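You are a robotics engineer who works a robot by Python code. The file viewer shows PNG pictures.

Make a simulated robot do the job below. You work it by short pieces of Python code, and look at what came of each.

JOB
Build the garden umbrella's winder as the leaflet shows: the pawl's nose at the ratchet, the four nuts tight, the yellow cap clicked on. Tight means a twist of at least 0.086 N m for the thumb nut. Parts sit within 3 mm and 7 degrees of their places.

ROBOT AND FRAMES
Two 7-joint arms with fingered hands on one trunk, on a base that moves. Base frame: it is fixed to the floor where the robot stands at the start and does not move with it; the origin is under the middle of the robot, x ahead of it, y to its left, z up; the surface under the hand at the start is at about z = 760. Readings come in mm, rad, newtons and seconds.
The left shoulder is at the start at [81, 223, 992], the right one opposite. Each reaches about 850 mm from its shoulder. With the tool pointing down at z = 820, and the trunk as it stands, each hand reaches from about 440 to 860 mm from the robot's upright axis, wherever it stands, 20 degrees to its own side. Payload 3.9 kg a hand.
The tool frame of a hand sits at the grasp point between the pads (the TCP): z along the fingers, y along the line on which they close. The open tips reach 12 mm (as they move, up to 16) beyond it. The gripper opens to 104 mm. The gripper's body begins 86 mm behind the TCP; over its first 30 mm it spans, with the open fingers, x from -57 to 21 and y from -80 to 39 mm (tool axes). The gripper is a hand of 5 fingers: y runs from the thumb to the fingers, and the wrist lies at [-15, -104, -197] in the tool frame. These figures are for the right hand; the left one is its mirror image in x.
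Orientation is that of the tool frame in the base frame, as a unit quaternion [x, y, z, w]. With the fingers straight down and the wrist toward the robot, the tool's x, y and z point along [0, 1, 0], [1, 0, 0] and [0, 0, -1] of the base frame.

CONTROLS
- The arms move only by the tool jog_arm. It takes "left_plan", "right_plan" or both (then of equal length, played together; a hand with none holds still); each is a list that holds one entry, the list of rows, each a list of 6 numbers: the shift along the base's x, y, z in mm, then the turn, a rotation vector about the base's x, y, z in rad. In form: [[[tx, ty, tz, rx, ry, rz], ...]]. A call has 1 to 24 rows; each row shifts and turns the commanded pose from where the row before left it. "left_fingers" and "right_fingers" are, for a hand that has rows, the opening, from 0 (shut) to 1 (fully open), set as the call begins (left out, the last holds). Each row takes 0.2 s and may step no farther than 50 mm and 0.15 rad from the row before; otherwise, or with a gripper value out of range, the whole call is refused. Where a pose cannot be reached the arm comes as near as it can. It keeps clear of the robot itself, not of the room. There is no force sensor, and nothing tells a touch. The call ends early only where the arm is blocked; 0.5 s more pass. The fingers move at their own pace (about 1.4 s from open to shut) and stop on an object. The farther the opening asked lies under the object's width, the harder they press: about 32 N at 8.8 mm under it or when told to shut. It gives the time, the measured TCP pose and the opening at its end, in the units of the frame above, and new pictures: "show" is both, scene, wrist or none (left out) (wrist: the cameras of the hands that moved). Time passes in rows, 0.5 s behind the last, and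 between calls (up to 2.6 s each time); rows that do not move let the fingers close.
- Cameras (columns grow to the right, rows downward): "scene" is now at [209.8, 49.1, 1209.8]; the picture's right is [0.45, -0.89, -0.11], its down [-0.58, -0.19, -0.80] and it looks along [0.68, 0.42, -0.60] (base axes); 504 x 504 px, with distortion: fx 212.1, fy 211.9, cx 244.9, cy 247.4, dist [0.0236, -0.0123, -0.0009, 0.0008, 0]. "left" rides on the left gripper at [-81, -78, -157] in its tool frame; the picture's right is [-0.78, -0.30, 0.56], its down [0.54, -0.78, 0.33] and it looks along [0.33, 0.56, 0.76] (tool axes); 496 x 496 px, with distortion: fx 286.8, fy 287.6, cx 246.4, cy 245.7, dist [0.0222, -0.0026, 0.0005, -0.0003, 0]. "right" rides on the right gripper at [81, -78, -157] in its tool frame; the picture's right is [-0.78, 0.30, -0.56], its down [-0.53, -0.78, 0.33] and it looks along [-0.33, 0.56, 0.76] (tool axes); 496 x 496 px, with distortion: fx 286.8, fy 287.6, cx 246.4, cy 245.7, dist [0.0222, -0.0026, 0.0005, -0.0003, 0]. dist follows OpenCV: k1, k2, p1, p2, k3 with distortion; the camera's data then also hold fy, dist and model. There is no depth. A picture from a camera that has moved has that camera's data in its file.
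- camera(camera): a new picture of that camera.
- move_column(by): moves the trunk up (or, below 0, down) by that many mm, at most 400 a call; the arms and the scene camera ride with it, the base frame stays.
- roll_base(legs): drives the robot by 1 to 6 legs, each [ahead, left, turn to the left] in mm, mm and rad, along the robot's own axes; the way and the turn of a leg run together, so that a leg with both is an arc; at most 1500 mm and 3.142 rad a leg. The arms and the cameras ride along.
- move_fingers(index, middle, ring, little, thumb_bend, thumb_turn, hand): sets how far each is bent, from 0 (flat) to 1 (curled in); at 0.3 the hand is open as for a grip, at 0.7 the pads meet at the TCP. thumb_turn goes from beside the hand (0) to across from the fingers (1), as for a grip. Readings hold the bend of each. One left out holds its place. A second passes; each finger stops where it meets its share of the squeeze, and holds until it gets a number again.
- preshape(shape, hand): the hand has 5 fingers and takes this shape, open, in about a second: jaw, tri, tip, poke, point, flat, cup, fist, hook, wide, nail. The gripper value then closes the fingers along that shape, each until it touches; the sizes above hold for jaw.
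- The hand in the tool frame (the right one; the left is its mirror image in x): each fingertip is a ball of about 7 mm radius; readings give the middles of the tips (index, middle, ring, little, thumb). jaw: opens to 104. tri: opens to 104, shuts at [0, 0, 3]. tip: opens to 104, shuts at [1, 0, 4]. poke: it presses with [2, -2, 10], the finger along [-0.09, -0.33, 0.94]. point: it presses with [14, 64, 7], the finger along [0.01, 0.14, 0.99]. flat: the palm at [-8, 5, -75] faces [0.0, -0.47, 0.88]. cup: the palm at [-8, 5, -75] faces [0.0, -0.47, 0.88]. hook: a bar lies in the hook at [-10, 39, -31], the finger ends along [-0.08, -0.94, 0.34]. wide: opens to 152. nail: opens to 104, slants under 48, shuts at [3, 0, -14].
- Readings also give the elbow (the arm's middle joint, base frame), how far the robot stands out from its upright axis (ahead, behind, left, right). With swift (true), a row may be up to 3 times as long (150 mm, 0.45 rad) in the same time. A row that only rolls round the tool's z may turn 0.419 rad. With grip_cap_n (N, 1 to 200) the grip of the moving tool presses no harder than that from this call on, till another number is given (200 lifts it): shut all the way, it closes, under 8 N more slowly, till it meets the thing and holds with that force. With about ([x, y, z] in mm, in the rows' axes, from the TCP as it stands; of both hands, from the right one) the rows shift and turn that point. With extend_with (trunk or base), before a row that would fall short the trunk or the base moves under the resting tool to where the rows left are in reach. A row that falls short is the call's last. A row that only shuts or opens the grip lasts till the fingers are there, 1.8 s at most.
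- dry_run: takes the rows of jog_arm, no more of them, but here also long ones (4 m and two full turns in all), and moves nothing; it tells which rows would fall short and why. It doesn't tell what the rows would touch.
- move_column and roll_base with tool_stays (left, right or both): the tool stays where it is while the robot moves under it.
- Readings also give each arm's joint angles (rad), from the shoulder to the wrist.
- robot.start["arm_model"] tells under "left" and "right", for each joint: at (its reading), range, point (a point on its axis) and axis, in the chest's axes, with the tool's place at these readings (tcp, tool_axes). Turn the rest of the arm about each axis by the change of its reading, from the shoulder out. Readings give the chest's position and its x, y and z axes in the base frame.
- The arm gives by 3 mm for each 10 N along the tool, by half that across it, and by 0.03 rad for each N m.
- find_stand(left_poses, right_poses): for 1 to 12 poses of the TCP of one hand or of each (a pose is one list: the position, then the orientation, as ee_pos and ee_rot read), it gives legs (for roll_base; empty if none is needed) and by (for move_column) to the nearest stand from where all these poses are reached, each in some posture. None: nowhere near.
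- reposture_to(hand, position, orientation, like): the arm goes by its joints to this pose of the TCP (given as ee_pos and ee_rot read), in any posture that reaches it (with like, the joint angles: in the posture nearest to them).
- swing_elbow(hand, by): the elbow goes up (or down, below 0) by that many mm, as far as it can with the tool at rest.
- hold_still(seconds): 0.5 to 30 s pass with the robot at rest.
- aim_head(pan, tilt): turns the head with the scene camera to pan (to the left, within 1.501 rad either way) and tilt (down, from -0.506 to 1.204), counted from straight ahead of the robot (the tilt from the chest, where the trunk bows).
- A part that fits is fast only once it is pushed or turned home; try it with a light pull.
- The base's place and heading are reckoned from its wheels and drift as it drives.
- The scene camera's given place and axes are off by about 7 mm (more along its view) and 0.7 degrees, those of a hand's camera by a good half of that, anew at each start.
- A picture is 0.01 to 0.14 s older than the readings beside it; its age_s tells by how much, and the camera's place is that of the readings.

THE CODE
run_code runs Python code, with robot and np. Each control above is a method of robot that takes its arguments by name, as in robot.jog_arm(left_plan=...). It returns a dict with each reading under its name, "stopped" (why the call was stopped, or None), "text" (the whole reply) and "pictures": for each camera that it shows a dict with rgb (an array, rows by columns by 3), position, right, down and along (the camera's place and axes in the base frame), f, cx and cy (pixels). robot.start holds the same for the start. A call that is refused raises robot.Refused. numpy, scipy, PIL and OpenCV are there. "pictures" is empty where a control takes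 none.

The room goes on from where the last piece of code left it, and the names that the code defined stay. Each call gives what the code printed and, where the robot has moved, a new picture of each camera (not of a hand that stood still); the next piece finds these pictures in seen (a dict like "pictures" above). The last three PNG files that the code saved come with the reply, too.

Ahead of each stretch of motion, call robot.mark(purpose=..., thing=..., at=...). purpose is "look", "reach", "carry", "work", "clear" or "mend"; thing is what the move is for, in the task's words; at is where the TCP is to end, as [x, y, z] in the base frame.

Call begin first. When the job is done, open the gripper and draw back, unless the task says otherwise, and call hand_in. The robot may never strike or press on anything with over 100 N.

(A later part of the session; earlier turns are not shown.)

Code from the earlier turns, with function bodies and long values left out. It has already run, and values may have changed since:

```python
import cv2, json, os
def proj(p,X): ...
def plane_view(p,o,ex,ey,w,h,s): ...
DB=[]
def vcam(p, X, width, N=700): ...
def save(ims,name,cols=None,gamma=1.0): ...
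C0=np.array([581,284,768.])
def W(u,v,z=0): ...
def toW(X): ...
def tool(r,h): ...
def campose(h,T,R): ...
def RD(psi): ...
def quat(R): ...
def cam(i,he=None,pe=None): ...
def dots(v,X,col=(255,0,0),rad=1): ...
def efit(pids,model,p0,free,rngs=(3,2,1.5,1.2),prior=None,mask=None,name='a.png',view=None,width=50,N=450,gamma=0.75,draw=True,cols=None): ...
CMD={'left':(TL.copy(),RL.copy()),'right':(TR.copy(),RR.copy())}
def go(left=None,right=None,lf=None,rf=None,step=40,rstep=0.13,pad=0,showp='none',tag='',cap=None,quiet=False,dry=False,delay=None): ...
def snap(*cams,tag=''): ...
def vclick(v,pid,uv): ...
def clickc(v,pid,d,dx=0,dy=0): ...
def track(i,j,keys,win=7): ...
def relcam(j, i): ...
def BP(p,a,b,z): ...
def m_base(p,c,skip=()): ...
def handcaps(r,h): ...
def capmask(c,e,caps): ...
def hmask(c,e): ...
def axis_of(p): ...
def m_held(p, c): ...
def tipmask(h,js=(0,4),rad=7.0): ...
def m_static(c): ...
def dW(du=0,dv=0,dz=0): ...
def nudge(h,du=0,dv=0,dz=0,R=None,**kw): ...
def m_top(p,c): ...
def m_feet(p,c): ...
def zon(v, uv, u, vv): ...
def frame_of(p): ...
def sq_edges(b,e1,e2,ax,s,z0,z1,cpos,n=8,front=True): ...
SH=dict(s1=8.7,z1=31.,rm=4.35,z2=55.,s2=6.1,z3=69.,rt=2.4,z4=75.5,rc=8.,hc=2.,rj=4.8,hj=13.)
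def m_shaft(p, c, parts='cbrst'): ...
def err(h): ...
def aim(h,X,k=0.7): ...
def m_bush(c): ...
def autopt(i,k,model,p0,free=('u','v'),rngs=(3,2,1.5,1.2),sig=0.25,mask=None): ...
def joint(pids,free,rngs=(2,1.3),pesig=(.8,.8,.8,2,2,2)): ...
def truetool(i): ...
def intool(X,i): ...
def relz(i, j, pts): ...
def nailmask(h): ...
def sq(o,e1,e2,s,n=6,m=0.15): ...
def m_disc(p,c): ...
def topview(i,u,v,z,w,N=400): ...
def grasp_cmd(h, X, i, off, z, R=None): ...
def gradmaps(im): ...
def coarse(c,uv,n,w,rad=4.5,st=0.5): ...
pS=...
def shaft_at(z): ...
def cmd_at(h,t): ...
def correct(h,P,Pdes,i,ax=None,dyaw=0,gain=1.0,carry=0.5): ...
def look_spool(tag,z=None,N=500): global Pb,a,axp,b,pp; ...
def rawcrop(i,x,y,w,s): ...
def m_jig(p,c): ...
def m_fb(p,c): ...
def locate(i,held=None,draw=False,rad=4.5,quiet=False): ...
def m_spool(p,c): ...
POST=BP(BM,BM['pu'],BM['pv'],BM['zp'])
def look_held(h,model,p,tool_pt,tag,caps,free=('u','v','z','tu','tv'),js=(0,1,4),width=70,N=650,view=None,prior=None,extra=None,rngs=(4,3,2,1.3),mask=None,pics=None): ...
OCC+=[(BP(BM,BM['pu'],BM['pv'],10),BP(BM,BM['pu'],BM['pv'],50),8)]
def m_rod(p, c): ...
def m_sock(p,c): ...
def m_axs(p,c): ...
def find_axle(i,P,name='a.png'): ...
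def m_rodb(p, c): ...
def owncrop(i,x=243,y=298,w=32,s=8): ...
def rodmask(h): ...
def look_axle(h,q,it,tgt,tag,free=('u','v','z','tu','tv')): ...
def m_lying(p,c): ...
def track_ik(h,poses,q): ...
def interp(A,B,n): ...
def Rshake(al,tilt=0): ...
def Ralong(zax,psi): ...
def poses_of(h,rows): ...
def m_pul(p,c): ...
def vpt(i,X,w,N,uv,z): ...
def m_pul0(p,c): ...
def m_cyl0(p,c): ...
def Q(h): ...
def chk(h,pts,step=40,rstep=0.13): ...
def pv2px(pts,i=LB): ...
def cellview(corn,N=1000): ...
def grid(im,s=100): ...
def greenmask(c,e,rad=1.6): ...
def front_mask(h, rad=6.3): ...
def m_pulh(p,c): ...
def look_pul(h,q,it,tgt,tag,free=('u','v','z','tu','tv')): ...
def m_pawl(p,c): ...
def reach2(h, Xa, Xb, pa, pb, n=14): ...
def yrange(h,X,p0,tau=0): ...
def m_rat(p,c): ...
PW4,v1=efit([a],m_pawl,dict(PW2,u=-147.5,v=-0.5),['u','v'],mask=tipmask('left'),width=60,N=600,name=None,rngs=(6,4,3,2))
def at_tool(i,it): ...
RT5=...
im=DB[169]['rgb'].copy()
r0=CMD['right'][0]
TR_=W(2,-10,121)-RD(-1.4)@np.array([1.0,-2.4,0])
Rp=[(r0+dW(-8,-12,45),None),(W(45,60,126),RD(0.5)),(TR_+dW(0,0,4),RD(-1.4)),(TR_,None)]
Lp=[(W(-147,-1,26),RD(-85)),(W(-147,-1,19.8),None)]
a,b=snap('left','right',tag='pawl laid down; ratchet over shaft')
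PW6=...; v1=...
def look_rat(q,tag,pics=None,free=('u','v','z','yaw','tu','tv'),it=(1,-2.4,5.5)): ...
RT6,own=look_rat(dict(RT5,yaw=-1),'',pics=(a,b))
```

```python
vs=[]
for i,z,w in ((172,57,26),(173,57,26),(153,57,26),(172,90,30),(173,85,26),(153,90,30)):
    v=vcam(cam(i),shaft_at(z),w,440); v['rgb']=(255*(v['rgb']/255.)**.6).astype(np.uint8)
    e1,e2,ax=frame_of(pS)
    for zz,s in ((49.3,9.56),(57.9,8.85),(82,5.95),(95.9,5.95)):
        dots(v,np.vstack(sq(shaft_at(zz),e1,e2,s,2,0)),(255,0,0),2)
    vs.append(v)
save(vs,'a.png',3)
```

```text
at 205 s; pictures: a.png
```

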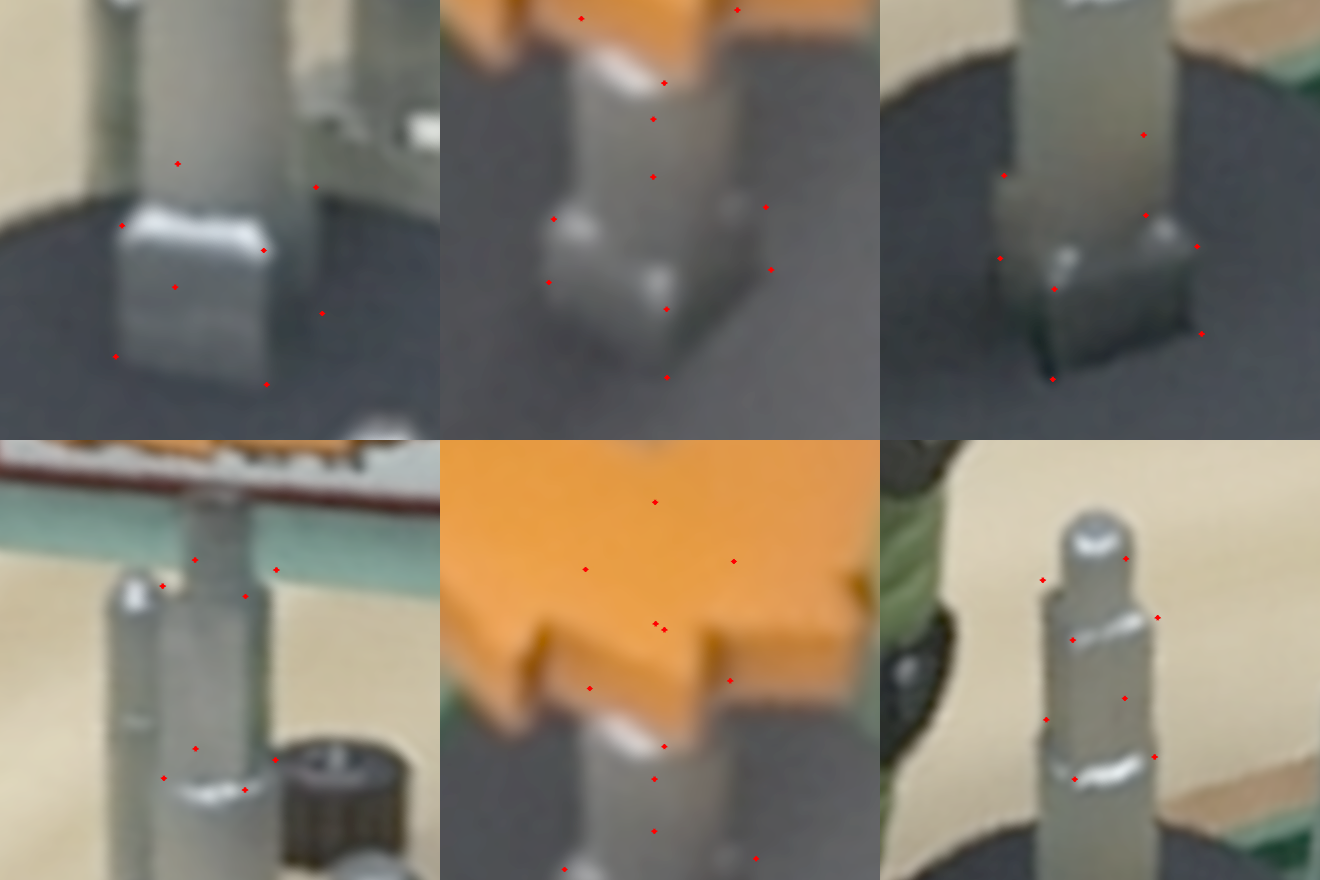

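```python
print(toW(truetool(172)[0]).round(1),toW(CMD['left'][0]).round(1))
HR=7.0
Pb_=W(RT6['u'],RT6['v'],RT6['z'])-HR*axis_of(RT6)
c1=correct('right',Pb_,W(1.9,-10.0,105),own,ax=axis_of(RT6),dyaw=-0.5,carry=0.8)
c2=(c1[0]+dW(0,0,-19.5),None)
TL_,RL_=grasp_cmd('left',W(PW6['u'],PW6['v'],PW6['z']),172,(-0.7,-0.6),14,R=RD(-76)); TL_[2]=C0[2]+12.3
robot.mark(purpose='carry',thing='the ratchet',at=list(c2[0].round()))
r=go(right=[c1,c2],left=[(TL_+dW(0,0,4),RL_),(TL_,None)],step={'right':[4,5],'left':[2,1.5]},lf=0.25)
RT6,own=look_rat(dict(RT6,tu=0,tv=0,yaw=-0.8),'ratchet at round step',it=(1,-2.1,5.5))
a=own-1
X=at_tool(a,(-0.7,-0.6,3)); PW7,v1=efit([a],m_pawl,dict(PW6,u=X[0],v=X[1],z=12.0),['u','v','yaw'],mask=tipmask('left'),width=50,N=600,name='b.png',rngs=(3,2,1.5),gamma=0.6)
print(toW(truetool(a)[0]).round(1),intool(W(PW7['u'],PW7['v'],PW7['z']),a))
```

```text
[-145.3   -0.4   20.8] [-147.    -1.    19.8]
left t 206.6 W [-146.4    1.4   16.7] psi -76.1 tilt 0.0 w 28.3 q [2.066, 0.719, -1.997, 1.471, 2.285, -0.853, -0.88] stopped None
   err(meas-cmd) uvz [1.3 2.1 4.4] rot mrad [ 0.  0. -2.] tips [[0.0, 19.6, 3.2], [8.5, -4.4, -47.9], [0.1, -21.0, 3.3]]
right t 206.6 W [ 3.4 -8.4 97. ] psi -2.0 tilt 3.2 w 29.4 q [1.866, 0.3, -1.396, 1.649, 1.049, -1.621, 1.321] stopped None
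   err(meas-cmd) uvz [ 0. -0.  1.] rot mrad [-6. -1. -2.] tips [[9.2, 21.1, 4.8], [-7.9, 20.4, 3.8], [0.8, -25.4, 3.2]]
pic 174 left ratchet at round step
pic 175 right ratchet at round step
locate 174 left [-1.2 -0.3 -0.9 -0.8 -0.7  0.7] n 306 score 0.56 med px 0.19
locate 175 right [-0.4  0.3  0.7  2.1 -0.9  2.1] n 260 score 0.55 med px 0.18
u=1.43(0.05) v=-10.82(0.06) yaw=-2.03(0.43) | med res px 0.10
u=1.35(0.06) v=-10.89(0.05) z=92.48(0.05) yaw=-1.56(0.43) tu=-0.53(0.17) tv=-0.28(0.26) | med res px 0.11
guess [  1.94 -11.06  92.34] bottom [  1.4  -10.86  86.48] in tool [ 1.6 -1.9  5.4] true-cmd [-0.3 -0.4  1.7]
u=-146.53(0.11) v=-1.36(0.12) yaw=80.27(0.65) | med res px 0.13
[-146.3    0.2   15.8] [-1.50417727 -0.59698137  3.77145335]
at 207 s; pictures: scene, right, left, a.png, b.png
```

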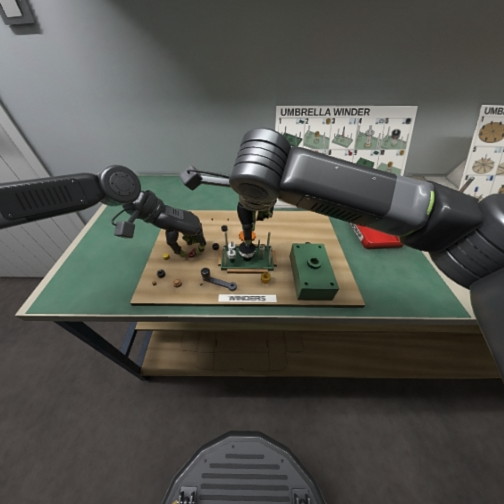

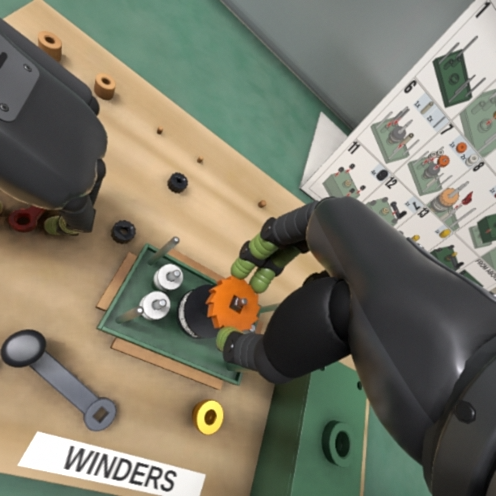

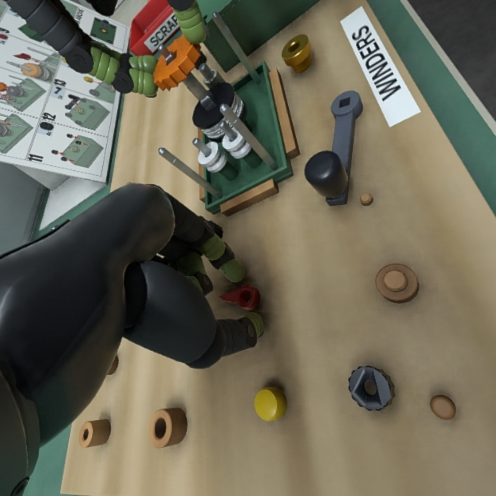

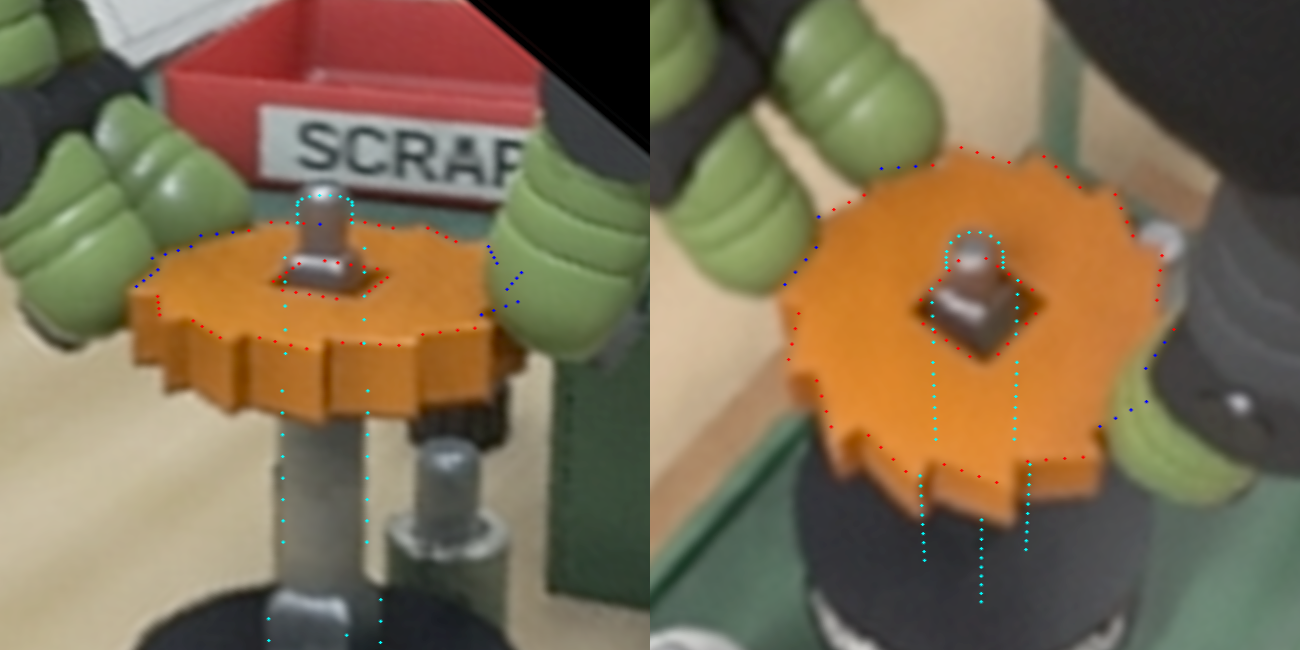

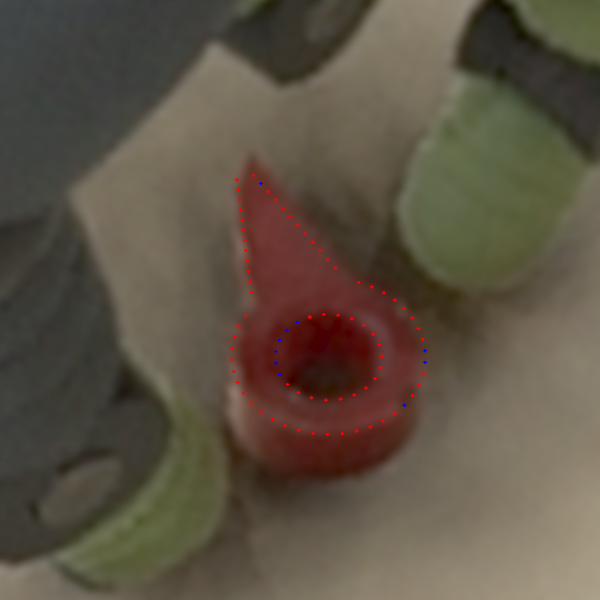

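```python
r=go(right=[(CMD['right'][0]+dW(0.4,0.8,-2.2),None)],left=[(CMD['left'][0]+dW(0,0,1.5)-0.5*CMD['left'][1][:,0],None)],step=3,pad=1)
RT6,own=look_rat(RT6,'ratchet at round step 2',it=(1.5,-1.9,5.4))
```

```text
left t 207.6 W [-146.2    0.2   15.3] psi -76.2 tilt 0.1 w 20.7 q [2.068, 0.721, -1.998, 1.478, 2.281, -0.85, -0.878] stopped None
   err(meas-cmd) uvz [1.4 1.3 1.5] rot mrad [-2. -0. -4.] tips [[-0.4, 15.1, 3.1], [7.6, -4.2, -54.5], [0.2, -15.3, 1.3]]
right t 207.6 W [ 5.  -6.3 96.6] psi -2.0 tilt 3.2 w 29.4 q [1.864, 0.302, -1.396, 1.648, 1.045, -1.618, 1.319] stopped None
   err(meas-cmd) uvz [1.2 1.3 2.8] rot mrad [-6. -1. -2.] tips [[9.2, 21.1, 4.8], [-7.9, 20.4, 3.8], [0.8, -25.4, 3.2]]
pic 176 left ratchet at round step 2
pic 177 right ratchet at round step 2
locate 176 left [-0.7 -0.6 -0.1 -0.2  0.2  0.7] n 306 score 0.58 med px 0.20
locate 177 right [-1.1  1.3 -0.2  2.3 -0.6  1.3] n 262 score 0.54 med px 0.22
u=1.91(0.04) v=-9.45(0.05) yaw=-1.41(0.37) | med res px 0.10
u=2.03(0.06) v=-9.33(0.05) z=90.90(0.05) yaw=-1.62(0.40) tu=-0.65(0.17) tv=-0.39(0.26) | med res px 0.10
guess [ 1.99 -9.32 91.15] bottom [ 2.1  -9.29 84.9 ] in tool [ 1.5 -1.9  5.6] true-cmd [-0.2  0.4  2.6]
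at 208 s; pictures: scene, left, a.png
```

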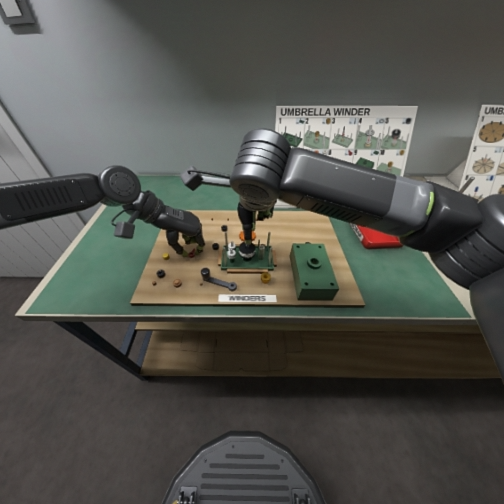

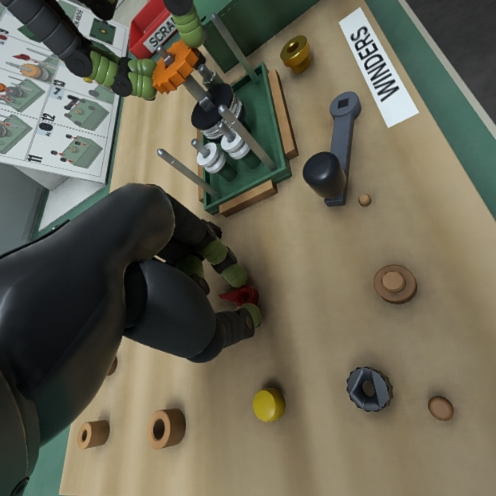

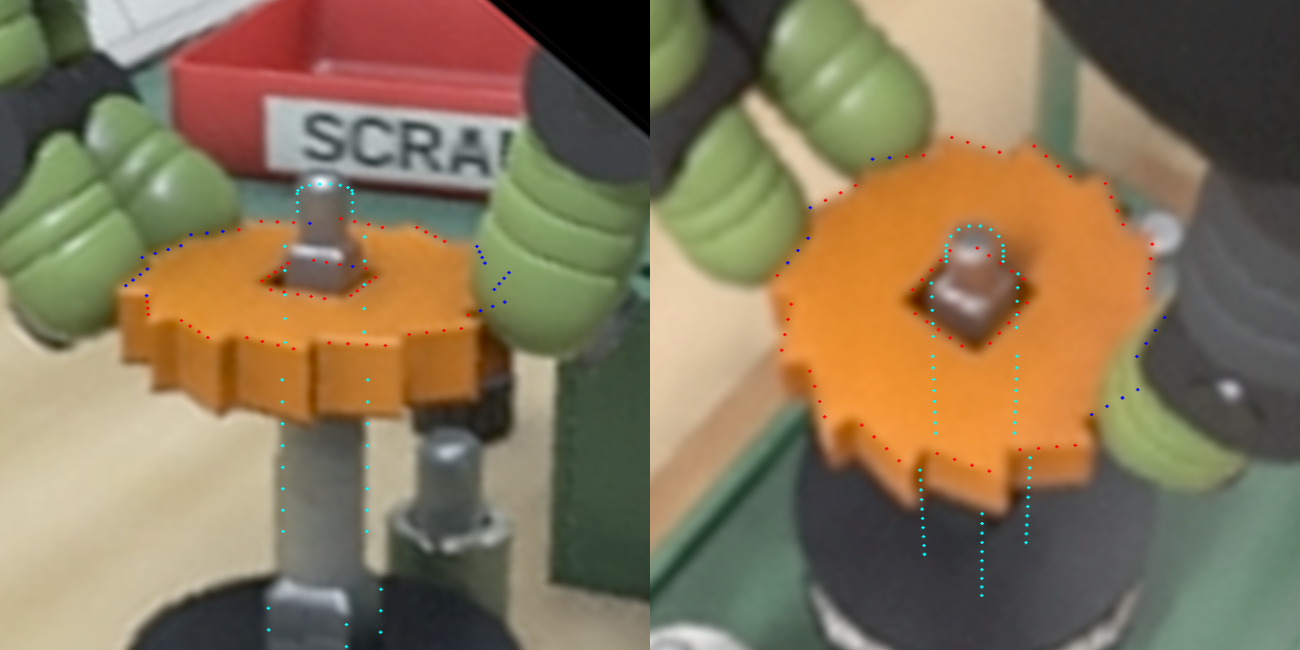

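```python
r0=CMD['right'][0]
robot.mark(purpose='work',thing='the ratchet',at=list(W(3,-8,60).round()))
r=go(right=[(r0+dW(-0.1,-0.3,-1),None),(r0+dW(-0.1,-0.3,-7),None)],step=2.5)
RT6,own=look_rat(RT6,'ratchet on round',it=(1.5,-1.9,5.5))
```

```text
right t 208.7 W [ 4.6 -7.8 87.6] psi -2.0 tilt 3.2 w 29.6 q [1.85, 0.305, -1.403, 1.656, 1.033, -1.611, 1.326] stopped None
   err(meas-cmd) uvz [0.9 0.  0.8] rot mrad [-6. -1. -2.] tips [[9.2, 21.1, 4.8], [-7.9, 20.4, 3.8], [-0.3, -26.3, 2.4]]
pic 178 left ratchet on round
pic 179 right ratchet on round
locate 178 left [-0.8 -0.6  0.1 -1.7  1.   0.1] n 304 score 0.55 med px 0.19
locate 179 right [-0.2  0.7  0.9  2.  -0.8  2.1] n 259 score 0.54 med px 0.17
u=2.58(0.05) v=-10.09(0.06) yaw=0.01(0.42) | med res px 0.13
u=2.53(0.07) v=-10.11(0.07) z=83.31(0.07) yaw=-0.48(0.45) tu=0.05(0.21) tv=-0.25(0.33) | med res px 0.13
guess [  2.23 -10.05  83.16] bottom [  2.52 -10.08  77.31] in tool [ 1.2 -2.   5.4] true-cmd [ 0.2 -0.1  1.7]
at 209 s; pictures: scene, right, a.png
```

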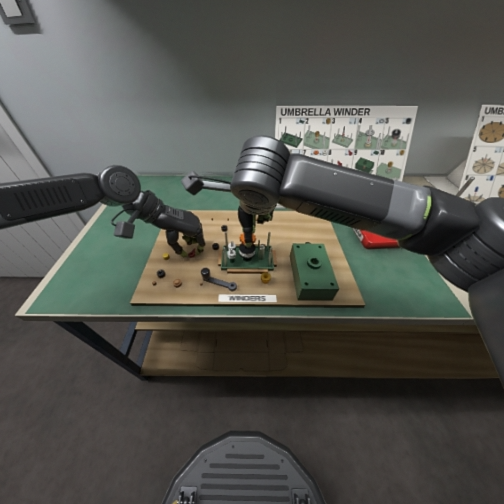

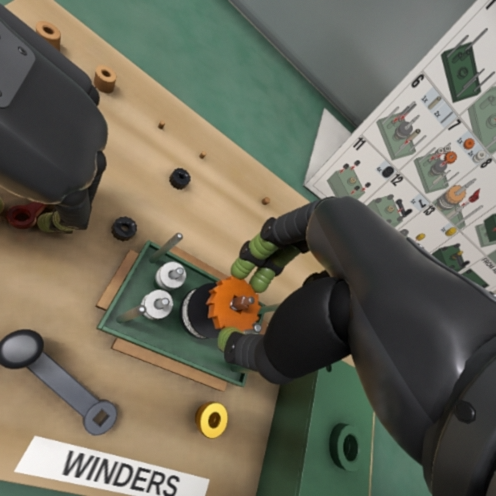

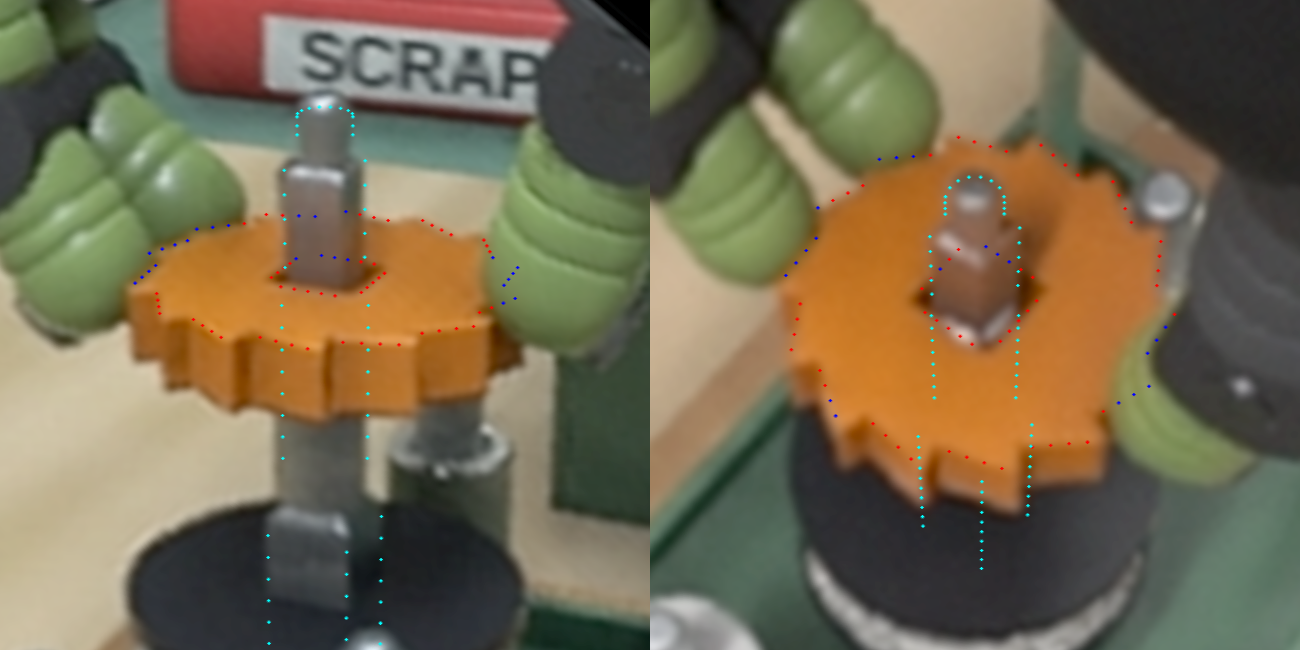

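```python
r0=CMD['right'][0]
r=go(right=[(r0+dW(-0.5,0.1,-16.5),None)],step=4.2)
RT6,own=look_rat(RT6,'ratchet above square',it=(1.3,-2,5.5))
```

```text
right t 210.0 W [ 3.5 -7.6 71.3] psi -2.0 tilt 3.2 w 14.5 q [1.819, 0.309, -1.419, 1.667, 1.002, -1.593, 1.342] stopped None
   err(meas-cmd) uvz [0.3 0.2 1. ] rot mrad [-6. -1. -2.] tips [[8.9, 11.5, 4.2], [-8.9, 12.9, 4.2], [-0.1, -16.9, 3.6]]
pic 180 left ratchet above square
pic 181 right ratchet above square
locate 180 left [-0.7 -0.6  0.1 -1.7  0.9  0.1] n 303 score 0.56 med px 0.17
locate 181 right [-0.7 -0.4 -0.1  2.8 -0.8  1.4] n 255 score 0.57 med px 0.18
u=1.71(0.26) v=-9.06(0.15) yaw=-1.09(1.20) | med res px 0.21
u=1.91(0.34) v=-8.40(0.26) z=64.91(0.31) yaw=-1.47(1.64) tu=-1.19(0.82) tv=4.06(1.49) | med res px 0.19
guess [  2.4  -10.6   65.85] bottom [ 2.03 -8.83 58.93] in tool [1.9 0.2 6.3] true-cmd [ 0.7 -0.6  0.9]
at 210 s; pictures: scene, right, a.png
```

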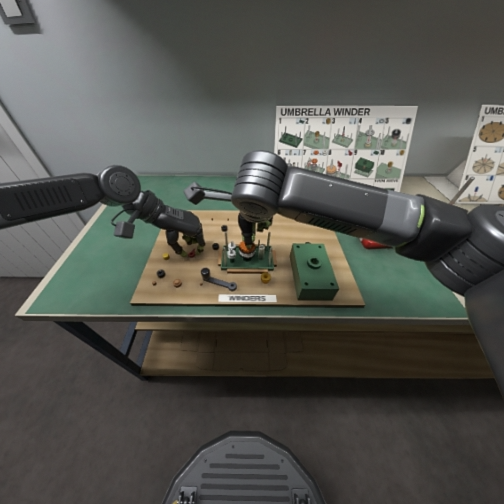

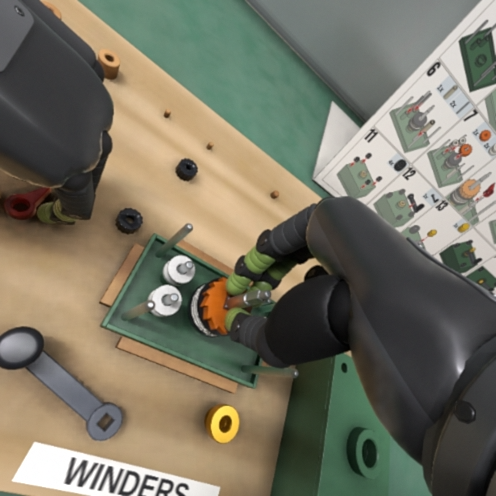

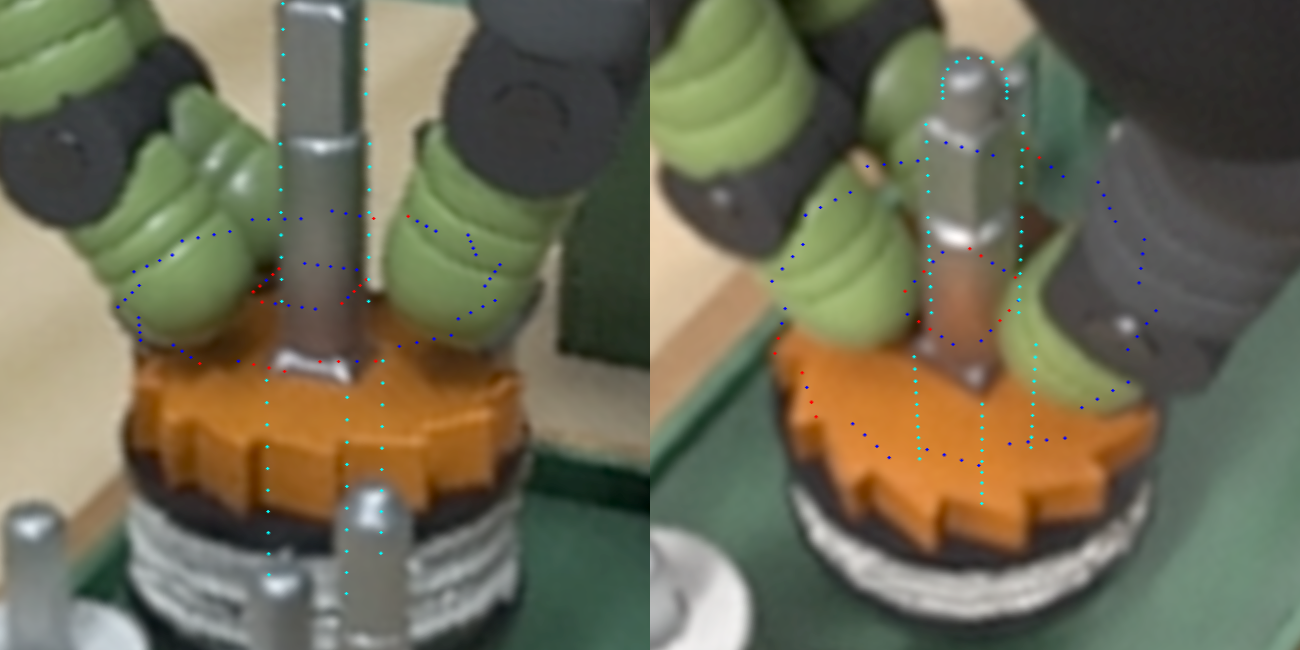

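```python
robot.mark(purpose='clear',thing='the ratchet',at=list(W(146,91,102).round()))
r=go(right=[],rf=0.33,pad=1)
a,b=snap('left','right',tag='ratchet down')
for i in (a,b): locate(i)
RT7,vs=efit([a,b],m_rat,dict(RT6,u=2,v=-10,z=56.5,yaw=-1,tu=0,tv=0),['u','v','z','yaw','tu','tv'],mask=lambda c,e: tipmask('right',(0,1,4))(c,e)*capmask(c,e,[(shaft_at(62),shaft_at(102),5)]),rngs=(2,1.5,1.2),width=65,N=650)
```

```text
right t 211.2 W [ 3.5 -7.6 71.4] psi -2.0 tilt 3.2 w 34.3 q [1.82, 0.309, -1.419, 1.667, 1.004, -1.593, 1.342] stopped None
   err(meas-cmd) uvz [0.3 0.2 1.1] rot mrad [-6. -1. -2.] tips [[8.3, 23.7, 4.6], [-7.6, 24.2, 4.4], [-0.7, -25.3, 3.0]]
pic 182 left ratchet down
pic 183 right ratchet down
locate 182 left [-0.8 -0.6  0.1 -1.6  1.   0.2] n 297 score 0.55 med px 0.19
locate 183 right [-0.7 -0.4  0.   3.1 -0.6  1.2] n 253 score 0.55 med px 0.19
u=1.78(0.08) v=-10.03(0.05) z=57.05(0.07) yaw=4.24(0.43) tu=-0.62(0.24) tv=-0.63(0.24) | med res px 0.12
at 211 s; pictures: scene, right, a.png
```

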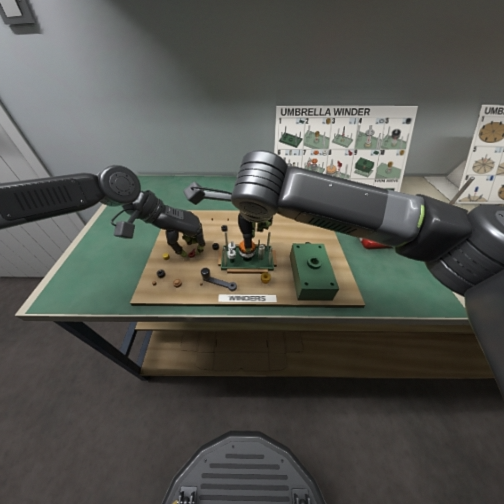

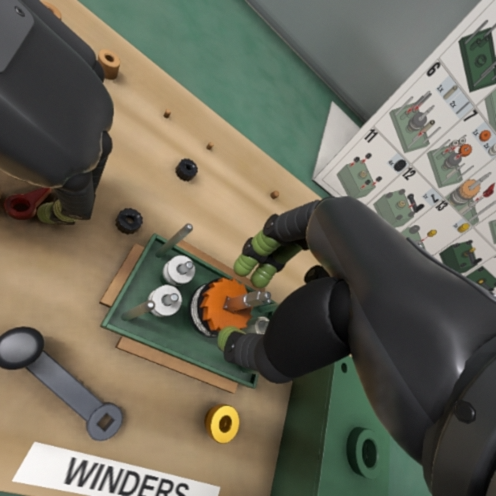

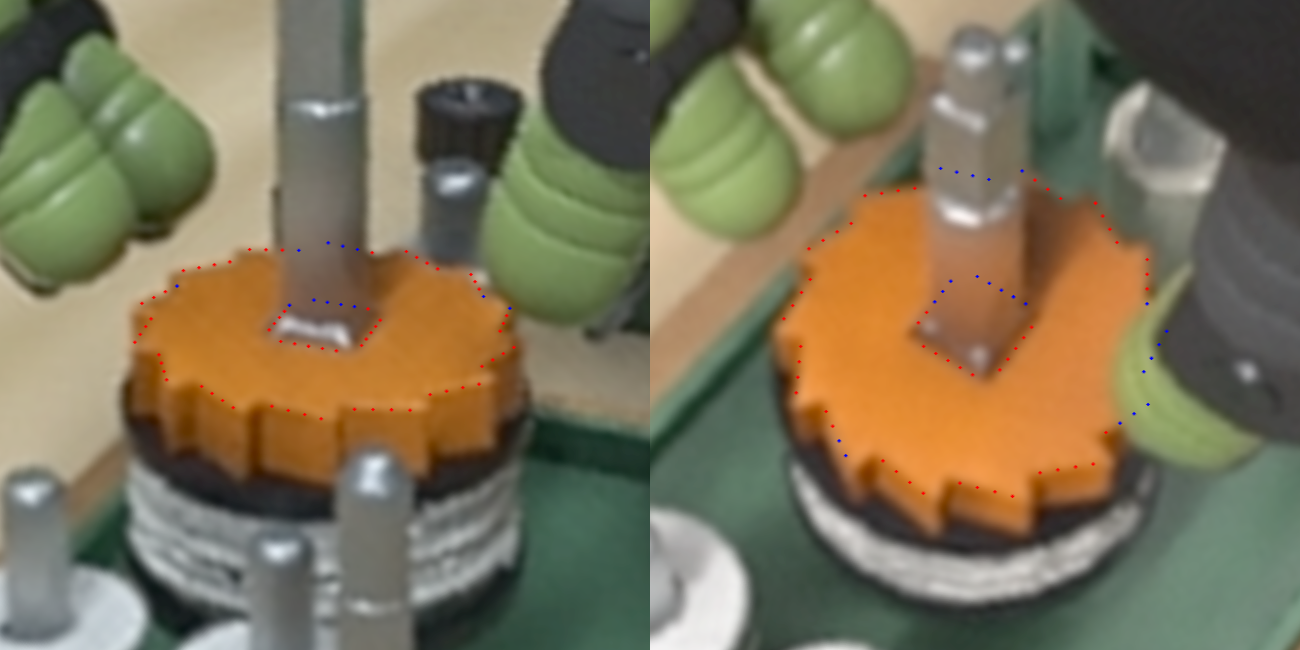

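```python
X=at_tool(182,(-0.7,-0.6,3)); PW7,v1=efit([182],m_pawl,dict(PW7,z=12.6),['u','v','yaw'],mask=tipmask('left'),width=50,N=600,name=None,rngs=(3,2,1.5),gamma=0.6)
print(toW(truetool(182)[0]).round(1),intool(W(PW7['u'],PW7['v'],PW7['z']),182))
v2=vcam(cam(183),W(-146,0,12),60,600); v2['rgb']=(255*(v2['rgb']/255.)**.6).astype(np.uint8)
save(v1+[v2],'a.png')
```

```text
u=-145.68(0.11) v=-1.72(0.13) yaw=77.85(0.82) | med res px 0.13
[-145.8   -0.4   15.9] [-1.30374903 -0.19154771  3.26113484]
at 211 s; pictures: a.png
```

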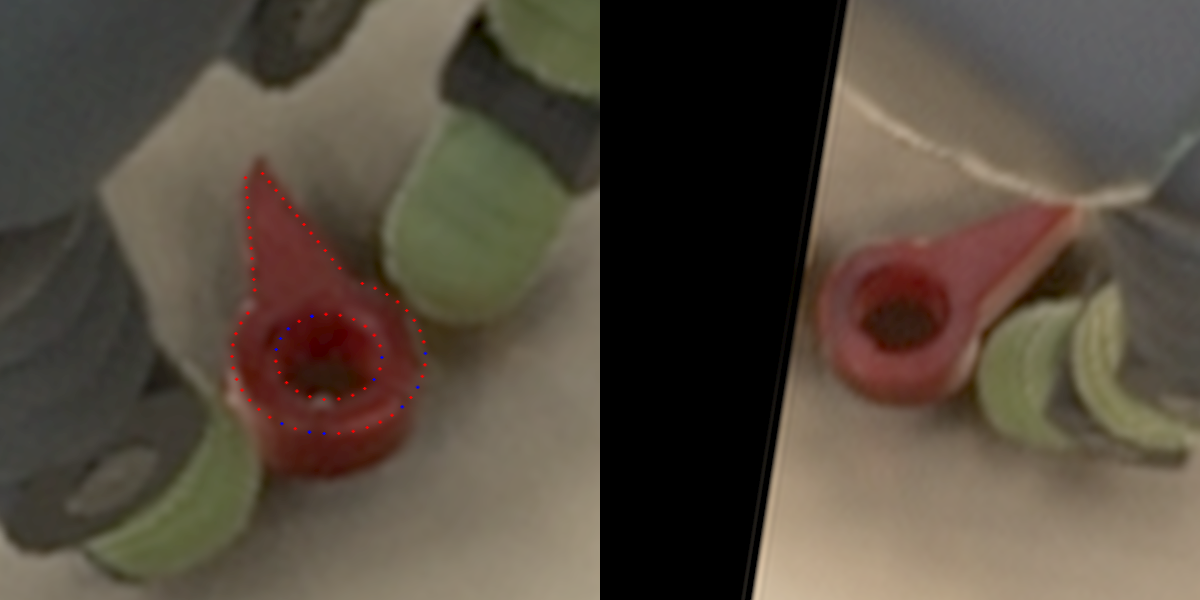

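```python
r0=CMD['right'][0]
robot.mark(purpose='reach',thing='the pawl',at=list(CMD['left'][0].round()))
Rp=[(r0+dW(0,0,20),None),(r0+dW(0,0,52),None),(W(80,45,122),RD(35)),(W(146,91,102),RD(68))]
r=go(right=Rp,left=[],lf=0,cap=3,step=[20,32,40,40],rstep=0.14)
a,b=snap('left','right',tag='pawl pinched 2')
for i in (a,b): locate(i)
PW8,v1=efit([a],m_pawl,dict(PW7,z=12.6),['u','v','yaw'],mask=front_mask('left'),width=50,N=600,name=None,rngs=(3,2,1.5),gamma=0.6)
print(toW(truetool(a)[0]).round(1),intool(W(PW8['u'],PW8['v'],PW8['z']),a))
v2=vcam(cam(b),W(-146,0,12),60,600); v2['rgb']=(255*(v2['rgb']/255.)**.6).astype(np.uint8)
save(v1+[v2],'a.png')
```

```text
left t 214.1 W [-145.8    0.5   15.5] psi -75.8 tilt 0.1 w 16.6 q [2.075, 0.717, -2.014, 1.48, 2.288, -0.838, -0.874] stopped None
   err(meas-cmd) uvz [1.9 1.7 1.7] rot mrad [ 0. -2.  4.] tips [[-1.6, 11.7, 3.2], [9.2, -2.6, -53.6], [-0.2, -14.2, 3.8]]
right t 214.1 W [147.5  90.  103.7] psi 68.1 tilt 0.4 w 35.2 q [1.747, 0.473, -1.115, 0.979, 1.703, -1.386, -0.716] stopped None
   err(meas-cmd) uvz [ 1.5 -1.   1.7] rot mrad [6. 1. 1.] tips [[9.5, 24.2, 5.2], [-7.6, 24.2, 4.4], [-0.7, -25.3, 3.0]]
pic 184 left pawl pinched 2
pic 185 right pawl pinched 2
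locate 184 left [-0.7 -0.7 -0.1 -1.   0.8  0.5] n 306 score 0.60 med px 0.15
locate 185 right [ 1.5  0.4 -0.5 -2.   3.1  0.8] n 286 score 0.59 med px 0.19
u=-146.38(0.13) v=-0.97(0.14) yaw=70.13(0.60) | med res px 0.18
[-145.2   -0.2   15.4] [-0.44769413 -1.35405835  2.82726545]
at 214 s; pictures: scene, right, left, a.png
```

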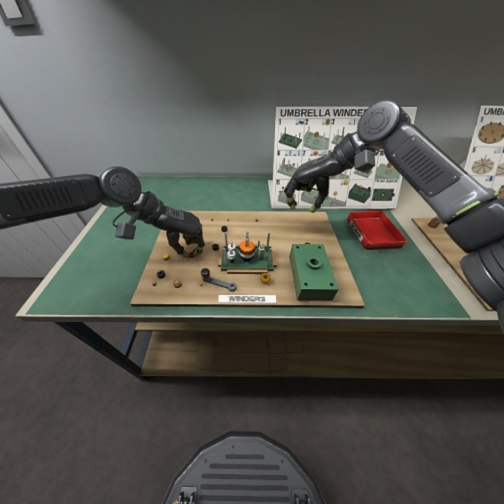

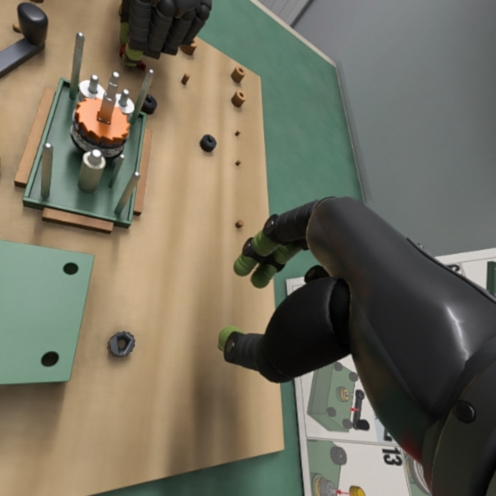

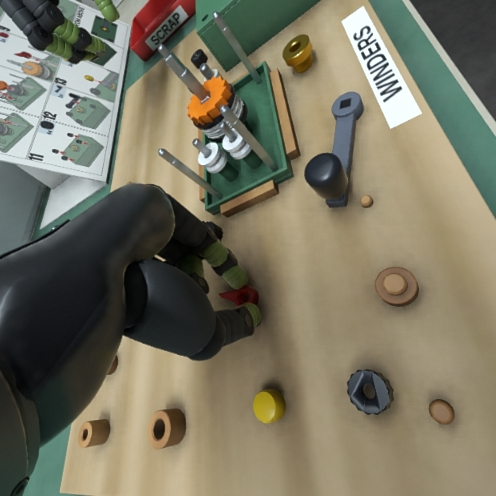

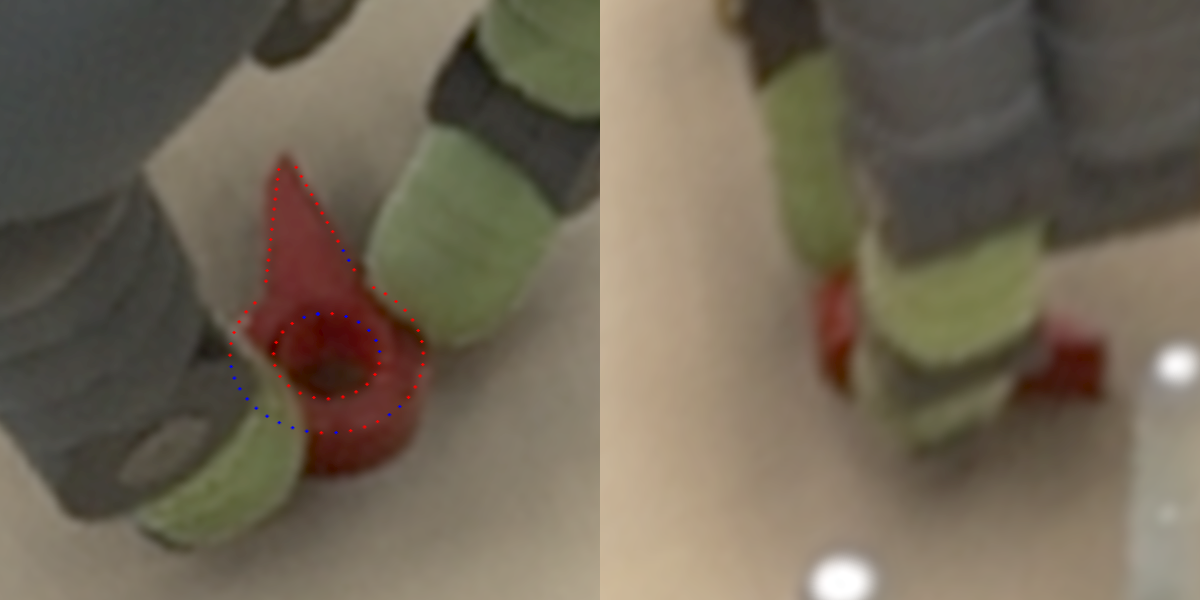

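```python
robot.mark(purpose='carry',thing='the pawl',at=list((POST+dW(0,0,18)).round()) if np.ndim(POST) and len(POST)==3 and POST[2]>500 else list(W(38,-10,78).round()))
r=go(left=[(CMD['left'][0]+dW(0,0,11),None)],step=4)
a,b=snap('left','right',tag='pawl lifted 2')
for i in (a,b): locate(i)
X=at_tool(a,(-0.45,-1.35,2.9))
PW9,v1=efit([a],m_pawl,dict(PW8,u=X[0],v=X[1],z=X[2],tu=0,tv=0),['u','v','yaw','tu','tv'],mask=front_mask('left'),width=50,N=600,name=None,rngs=(3,2,1.5),gamma=0.6)
print(toW(truetool(a)[0]).round(1),intool(W(PW9['u'],PW9['v'],PW9['z']),a),POST)
v2=vcam(cam(b),W(-146,0,20),60,600); v2['rgb']=(255*(v2['rgb']/255.)**.6).astype(np.uint8)
save(v1+[v2],'a.png')
```

```text
left t 215.1 W [-145.7    0.3   25.6] psi -75.8 tilt 0.0 w 16.6 q [2.089, 0.723, -2.004, 1.482, 2.288, -0.857, -0.864] stopped None
   err(meas-cmd) uvz [2.  1.4 0.8] rot mrad [0. 0. 4.] tips [[-1.6, 11.7, 3.2], [9.2, -2.6, -53.6], [-0.2, -14.2, 3.8]]
pic 186 left pawl lifted 2
pic 187 right pawl lifted 2
locate 186 left [-0.7  0.2  0.4  0.  -1.1  0.6] n 306 score 0.61 med px 0.18
locate 187 right [ 1.5  0.5 -0.1 -1.2  2.4  2.4] n 288 score 0.57 med px 0.17
u=-146.93(0.12) v=-1.02(0.12) yaw=72.34(0.61) tu=2.69(2.86) tv=-5.35(1.63) | med res px 0.18
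[-146.    -0.3   26. ] [-0.45907057 -1.12615257  2.90007538] [576.48326052 244.81059076 827.49255325]
at 215 s; pictures: scene, left, a.png
```

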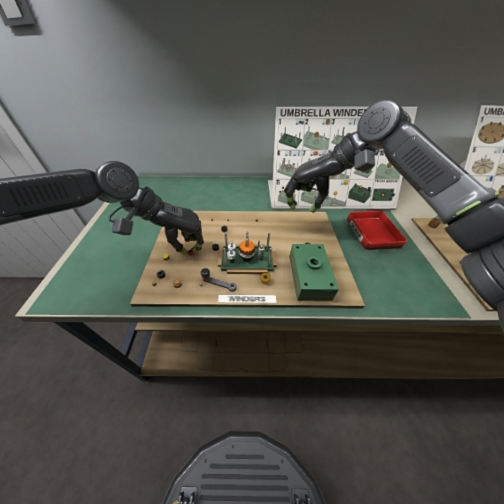

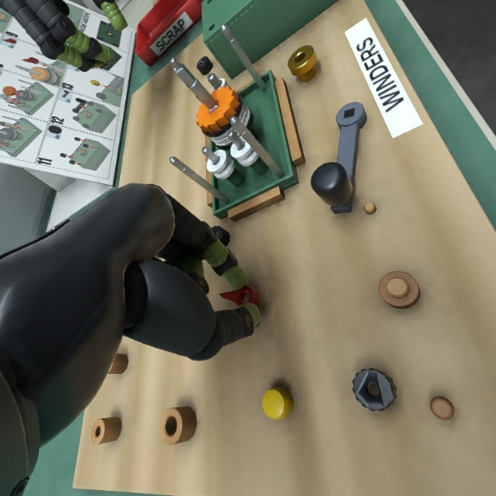

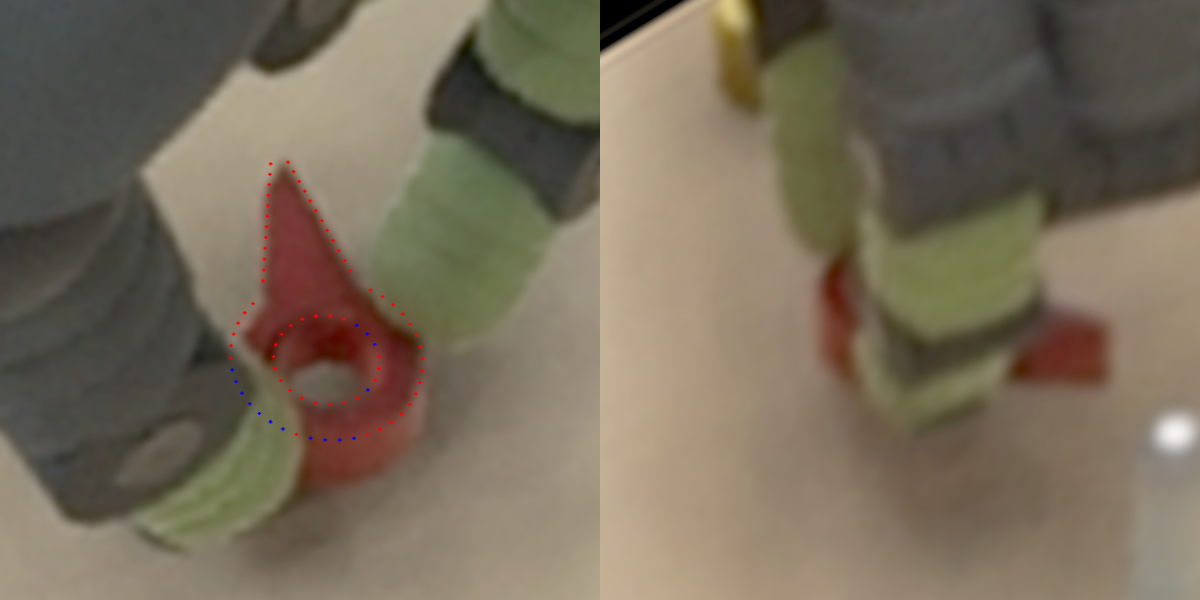

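```python
def toolplane(i,h,x,y0=-60,y1=60,z0=-90,z1=15,s=5):
    T,R=tool(DB[i]['read'],h); im=plane_view(cam(i),T+R@np.array([x,y0,z0],float),R[:,1],R[:,2],y1-y0,z1-z0,s).copy()
    im=(255*(im/255.)**.6).astype(np.uint8)
    for y in range(y0,y1,10):
        for z in range(z0,z1,10): cv2.drawMarker(im,((y-y0)*s,(z-z0)*s),(255,0,0) if y==0 or z==-40 else (0,0,255),cv2.MARKER_CROSS,5,1)
    c=cam(i); d=R.T@(c['position']-T); print(i,'camera in tool',d.round(),DB[i]['read'][h+'_fingertips'])
    return im
save([toolplane(117,'right',-30),toolplane(127,'right',-30),toolplane(148,'left',30),toolplane(103,'left',30),toolplane(90,'left',30),toolplane(183,'left',30)],'a.png',3)
```

```text
117 camera in tool [155.  60. -23.] [[1.1, 15.3, 4.3], [-9.3, -3.7, -47.3], [-24.2, -7.1, -54.2], [-36.2, -7.8, -61.5], [0.2, -17.4, 2.8]]
127 camera in tool [158.  69. -38.] [[1.7, 7.4, 3.7], [-8.0, -3.2, -55.5], [-25.3, -6.3, -62.1], [-36.1, -5.4, -67.2], [0.7, -9.1, 2.5]]
148 camera in tool [-175.  139. -187.] [[-8.8, 11.8, 3.0], [8.7, 14.1, 3.7], [24.4, -3.8, -65.7], [36.8, -4.9, -71.5], [-1.4, -13.4, 3.3]]
103 camera in tool [-146.  168. -184.] [[-1.3, 4.2, 3.6], [9.1, -2.5, -55.2], [25.4, -6.9, -61.8], [36.5, -7.4, -68.1], [-0.6, -11.5, 2.7]]
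90 camera in tool [-153.    4. -184.] [[-8.4, 18.0, 4.4], [9.4, 16.4, 4.1], [24.8, -6.2, -56.2], [37.2, -9.1, -63.2], [-0.1, -18.4, 3.1]]
183 camera in tool [ -88.   45. -220.] [[-0.9, 17.6, 3.3], [9.3, -3.9, -48.5], [25.0, -6.3, -57.1], [37.3, -6.9, -62.9], [1.3, -18.0, 3.0]]
at 215 s; pictures: a.png
```

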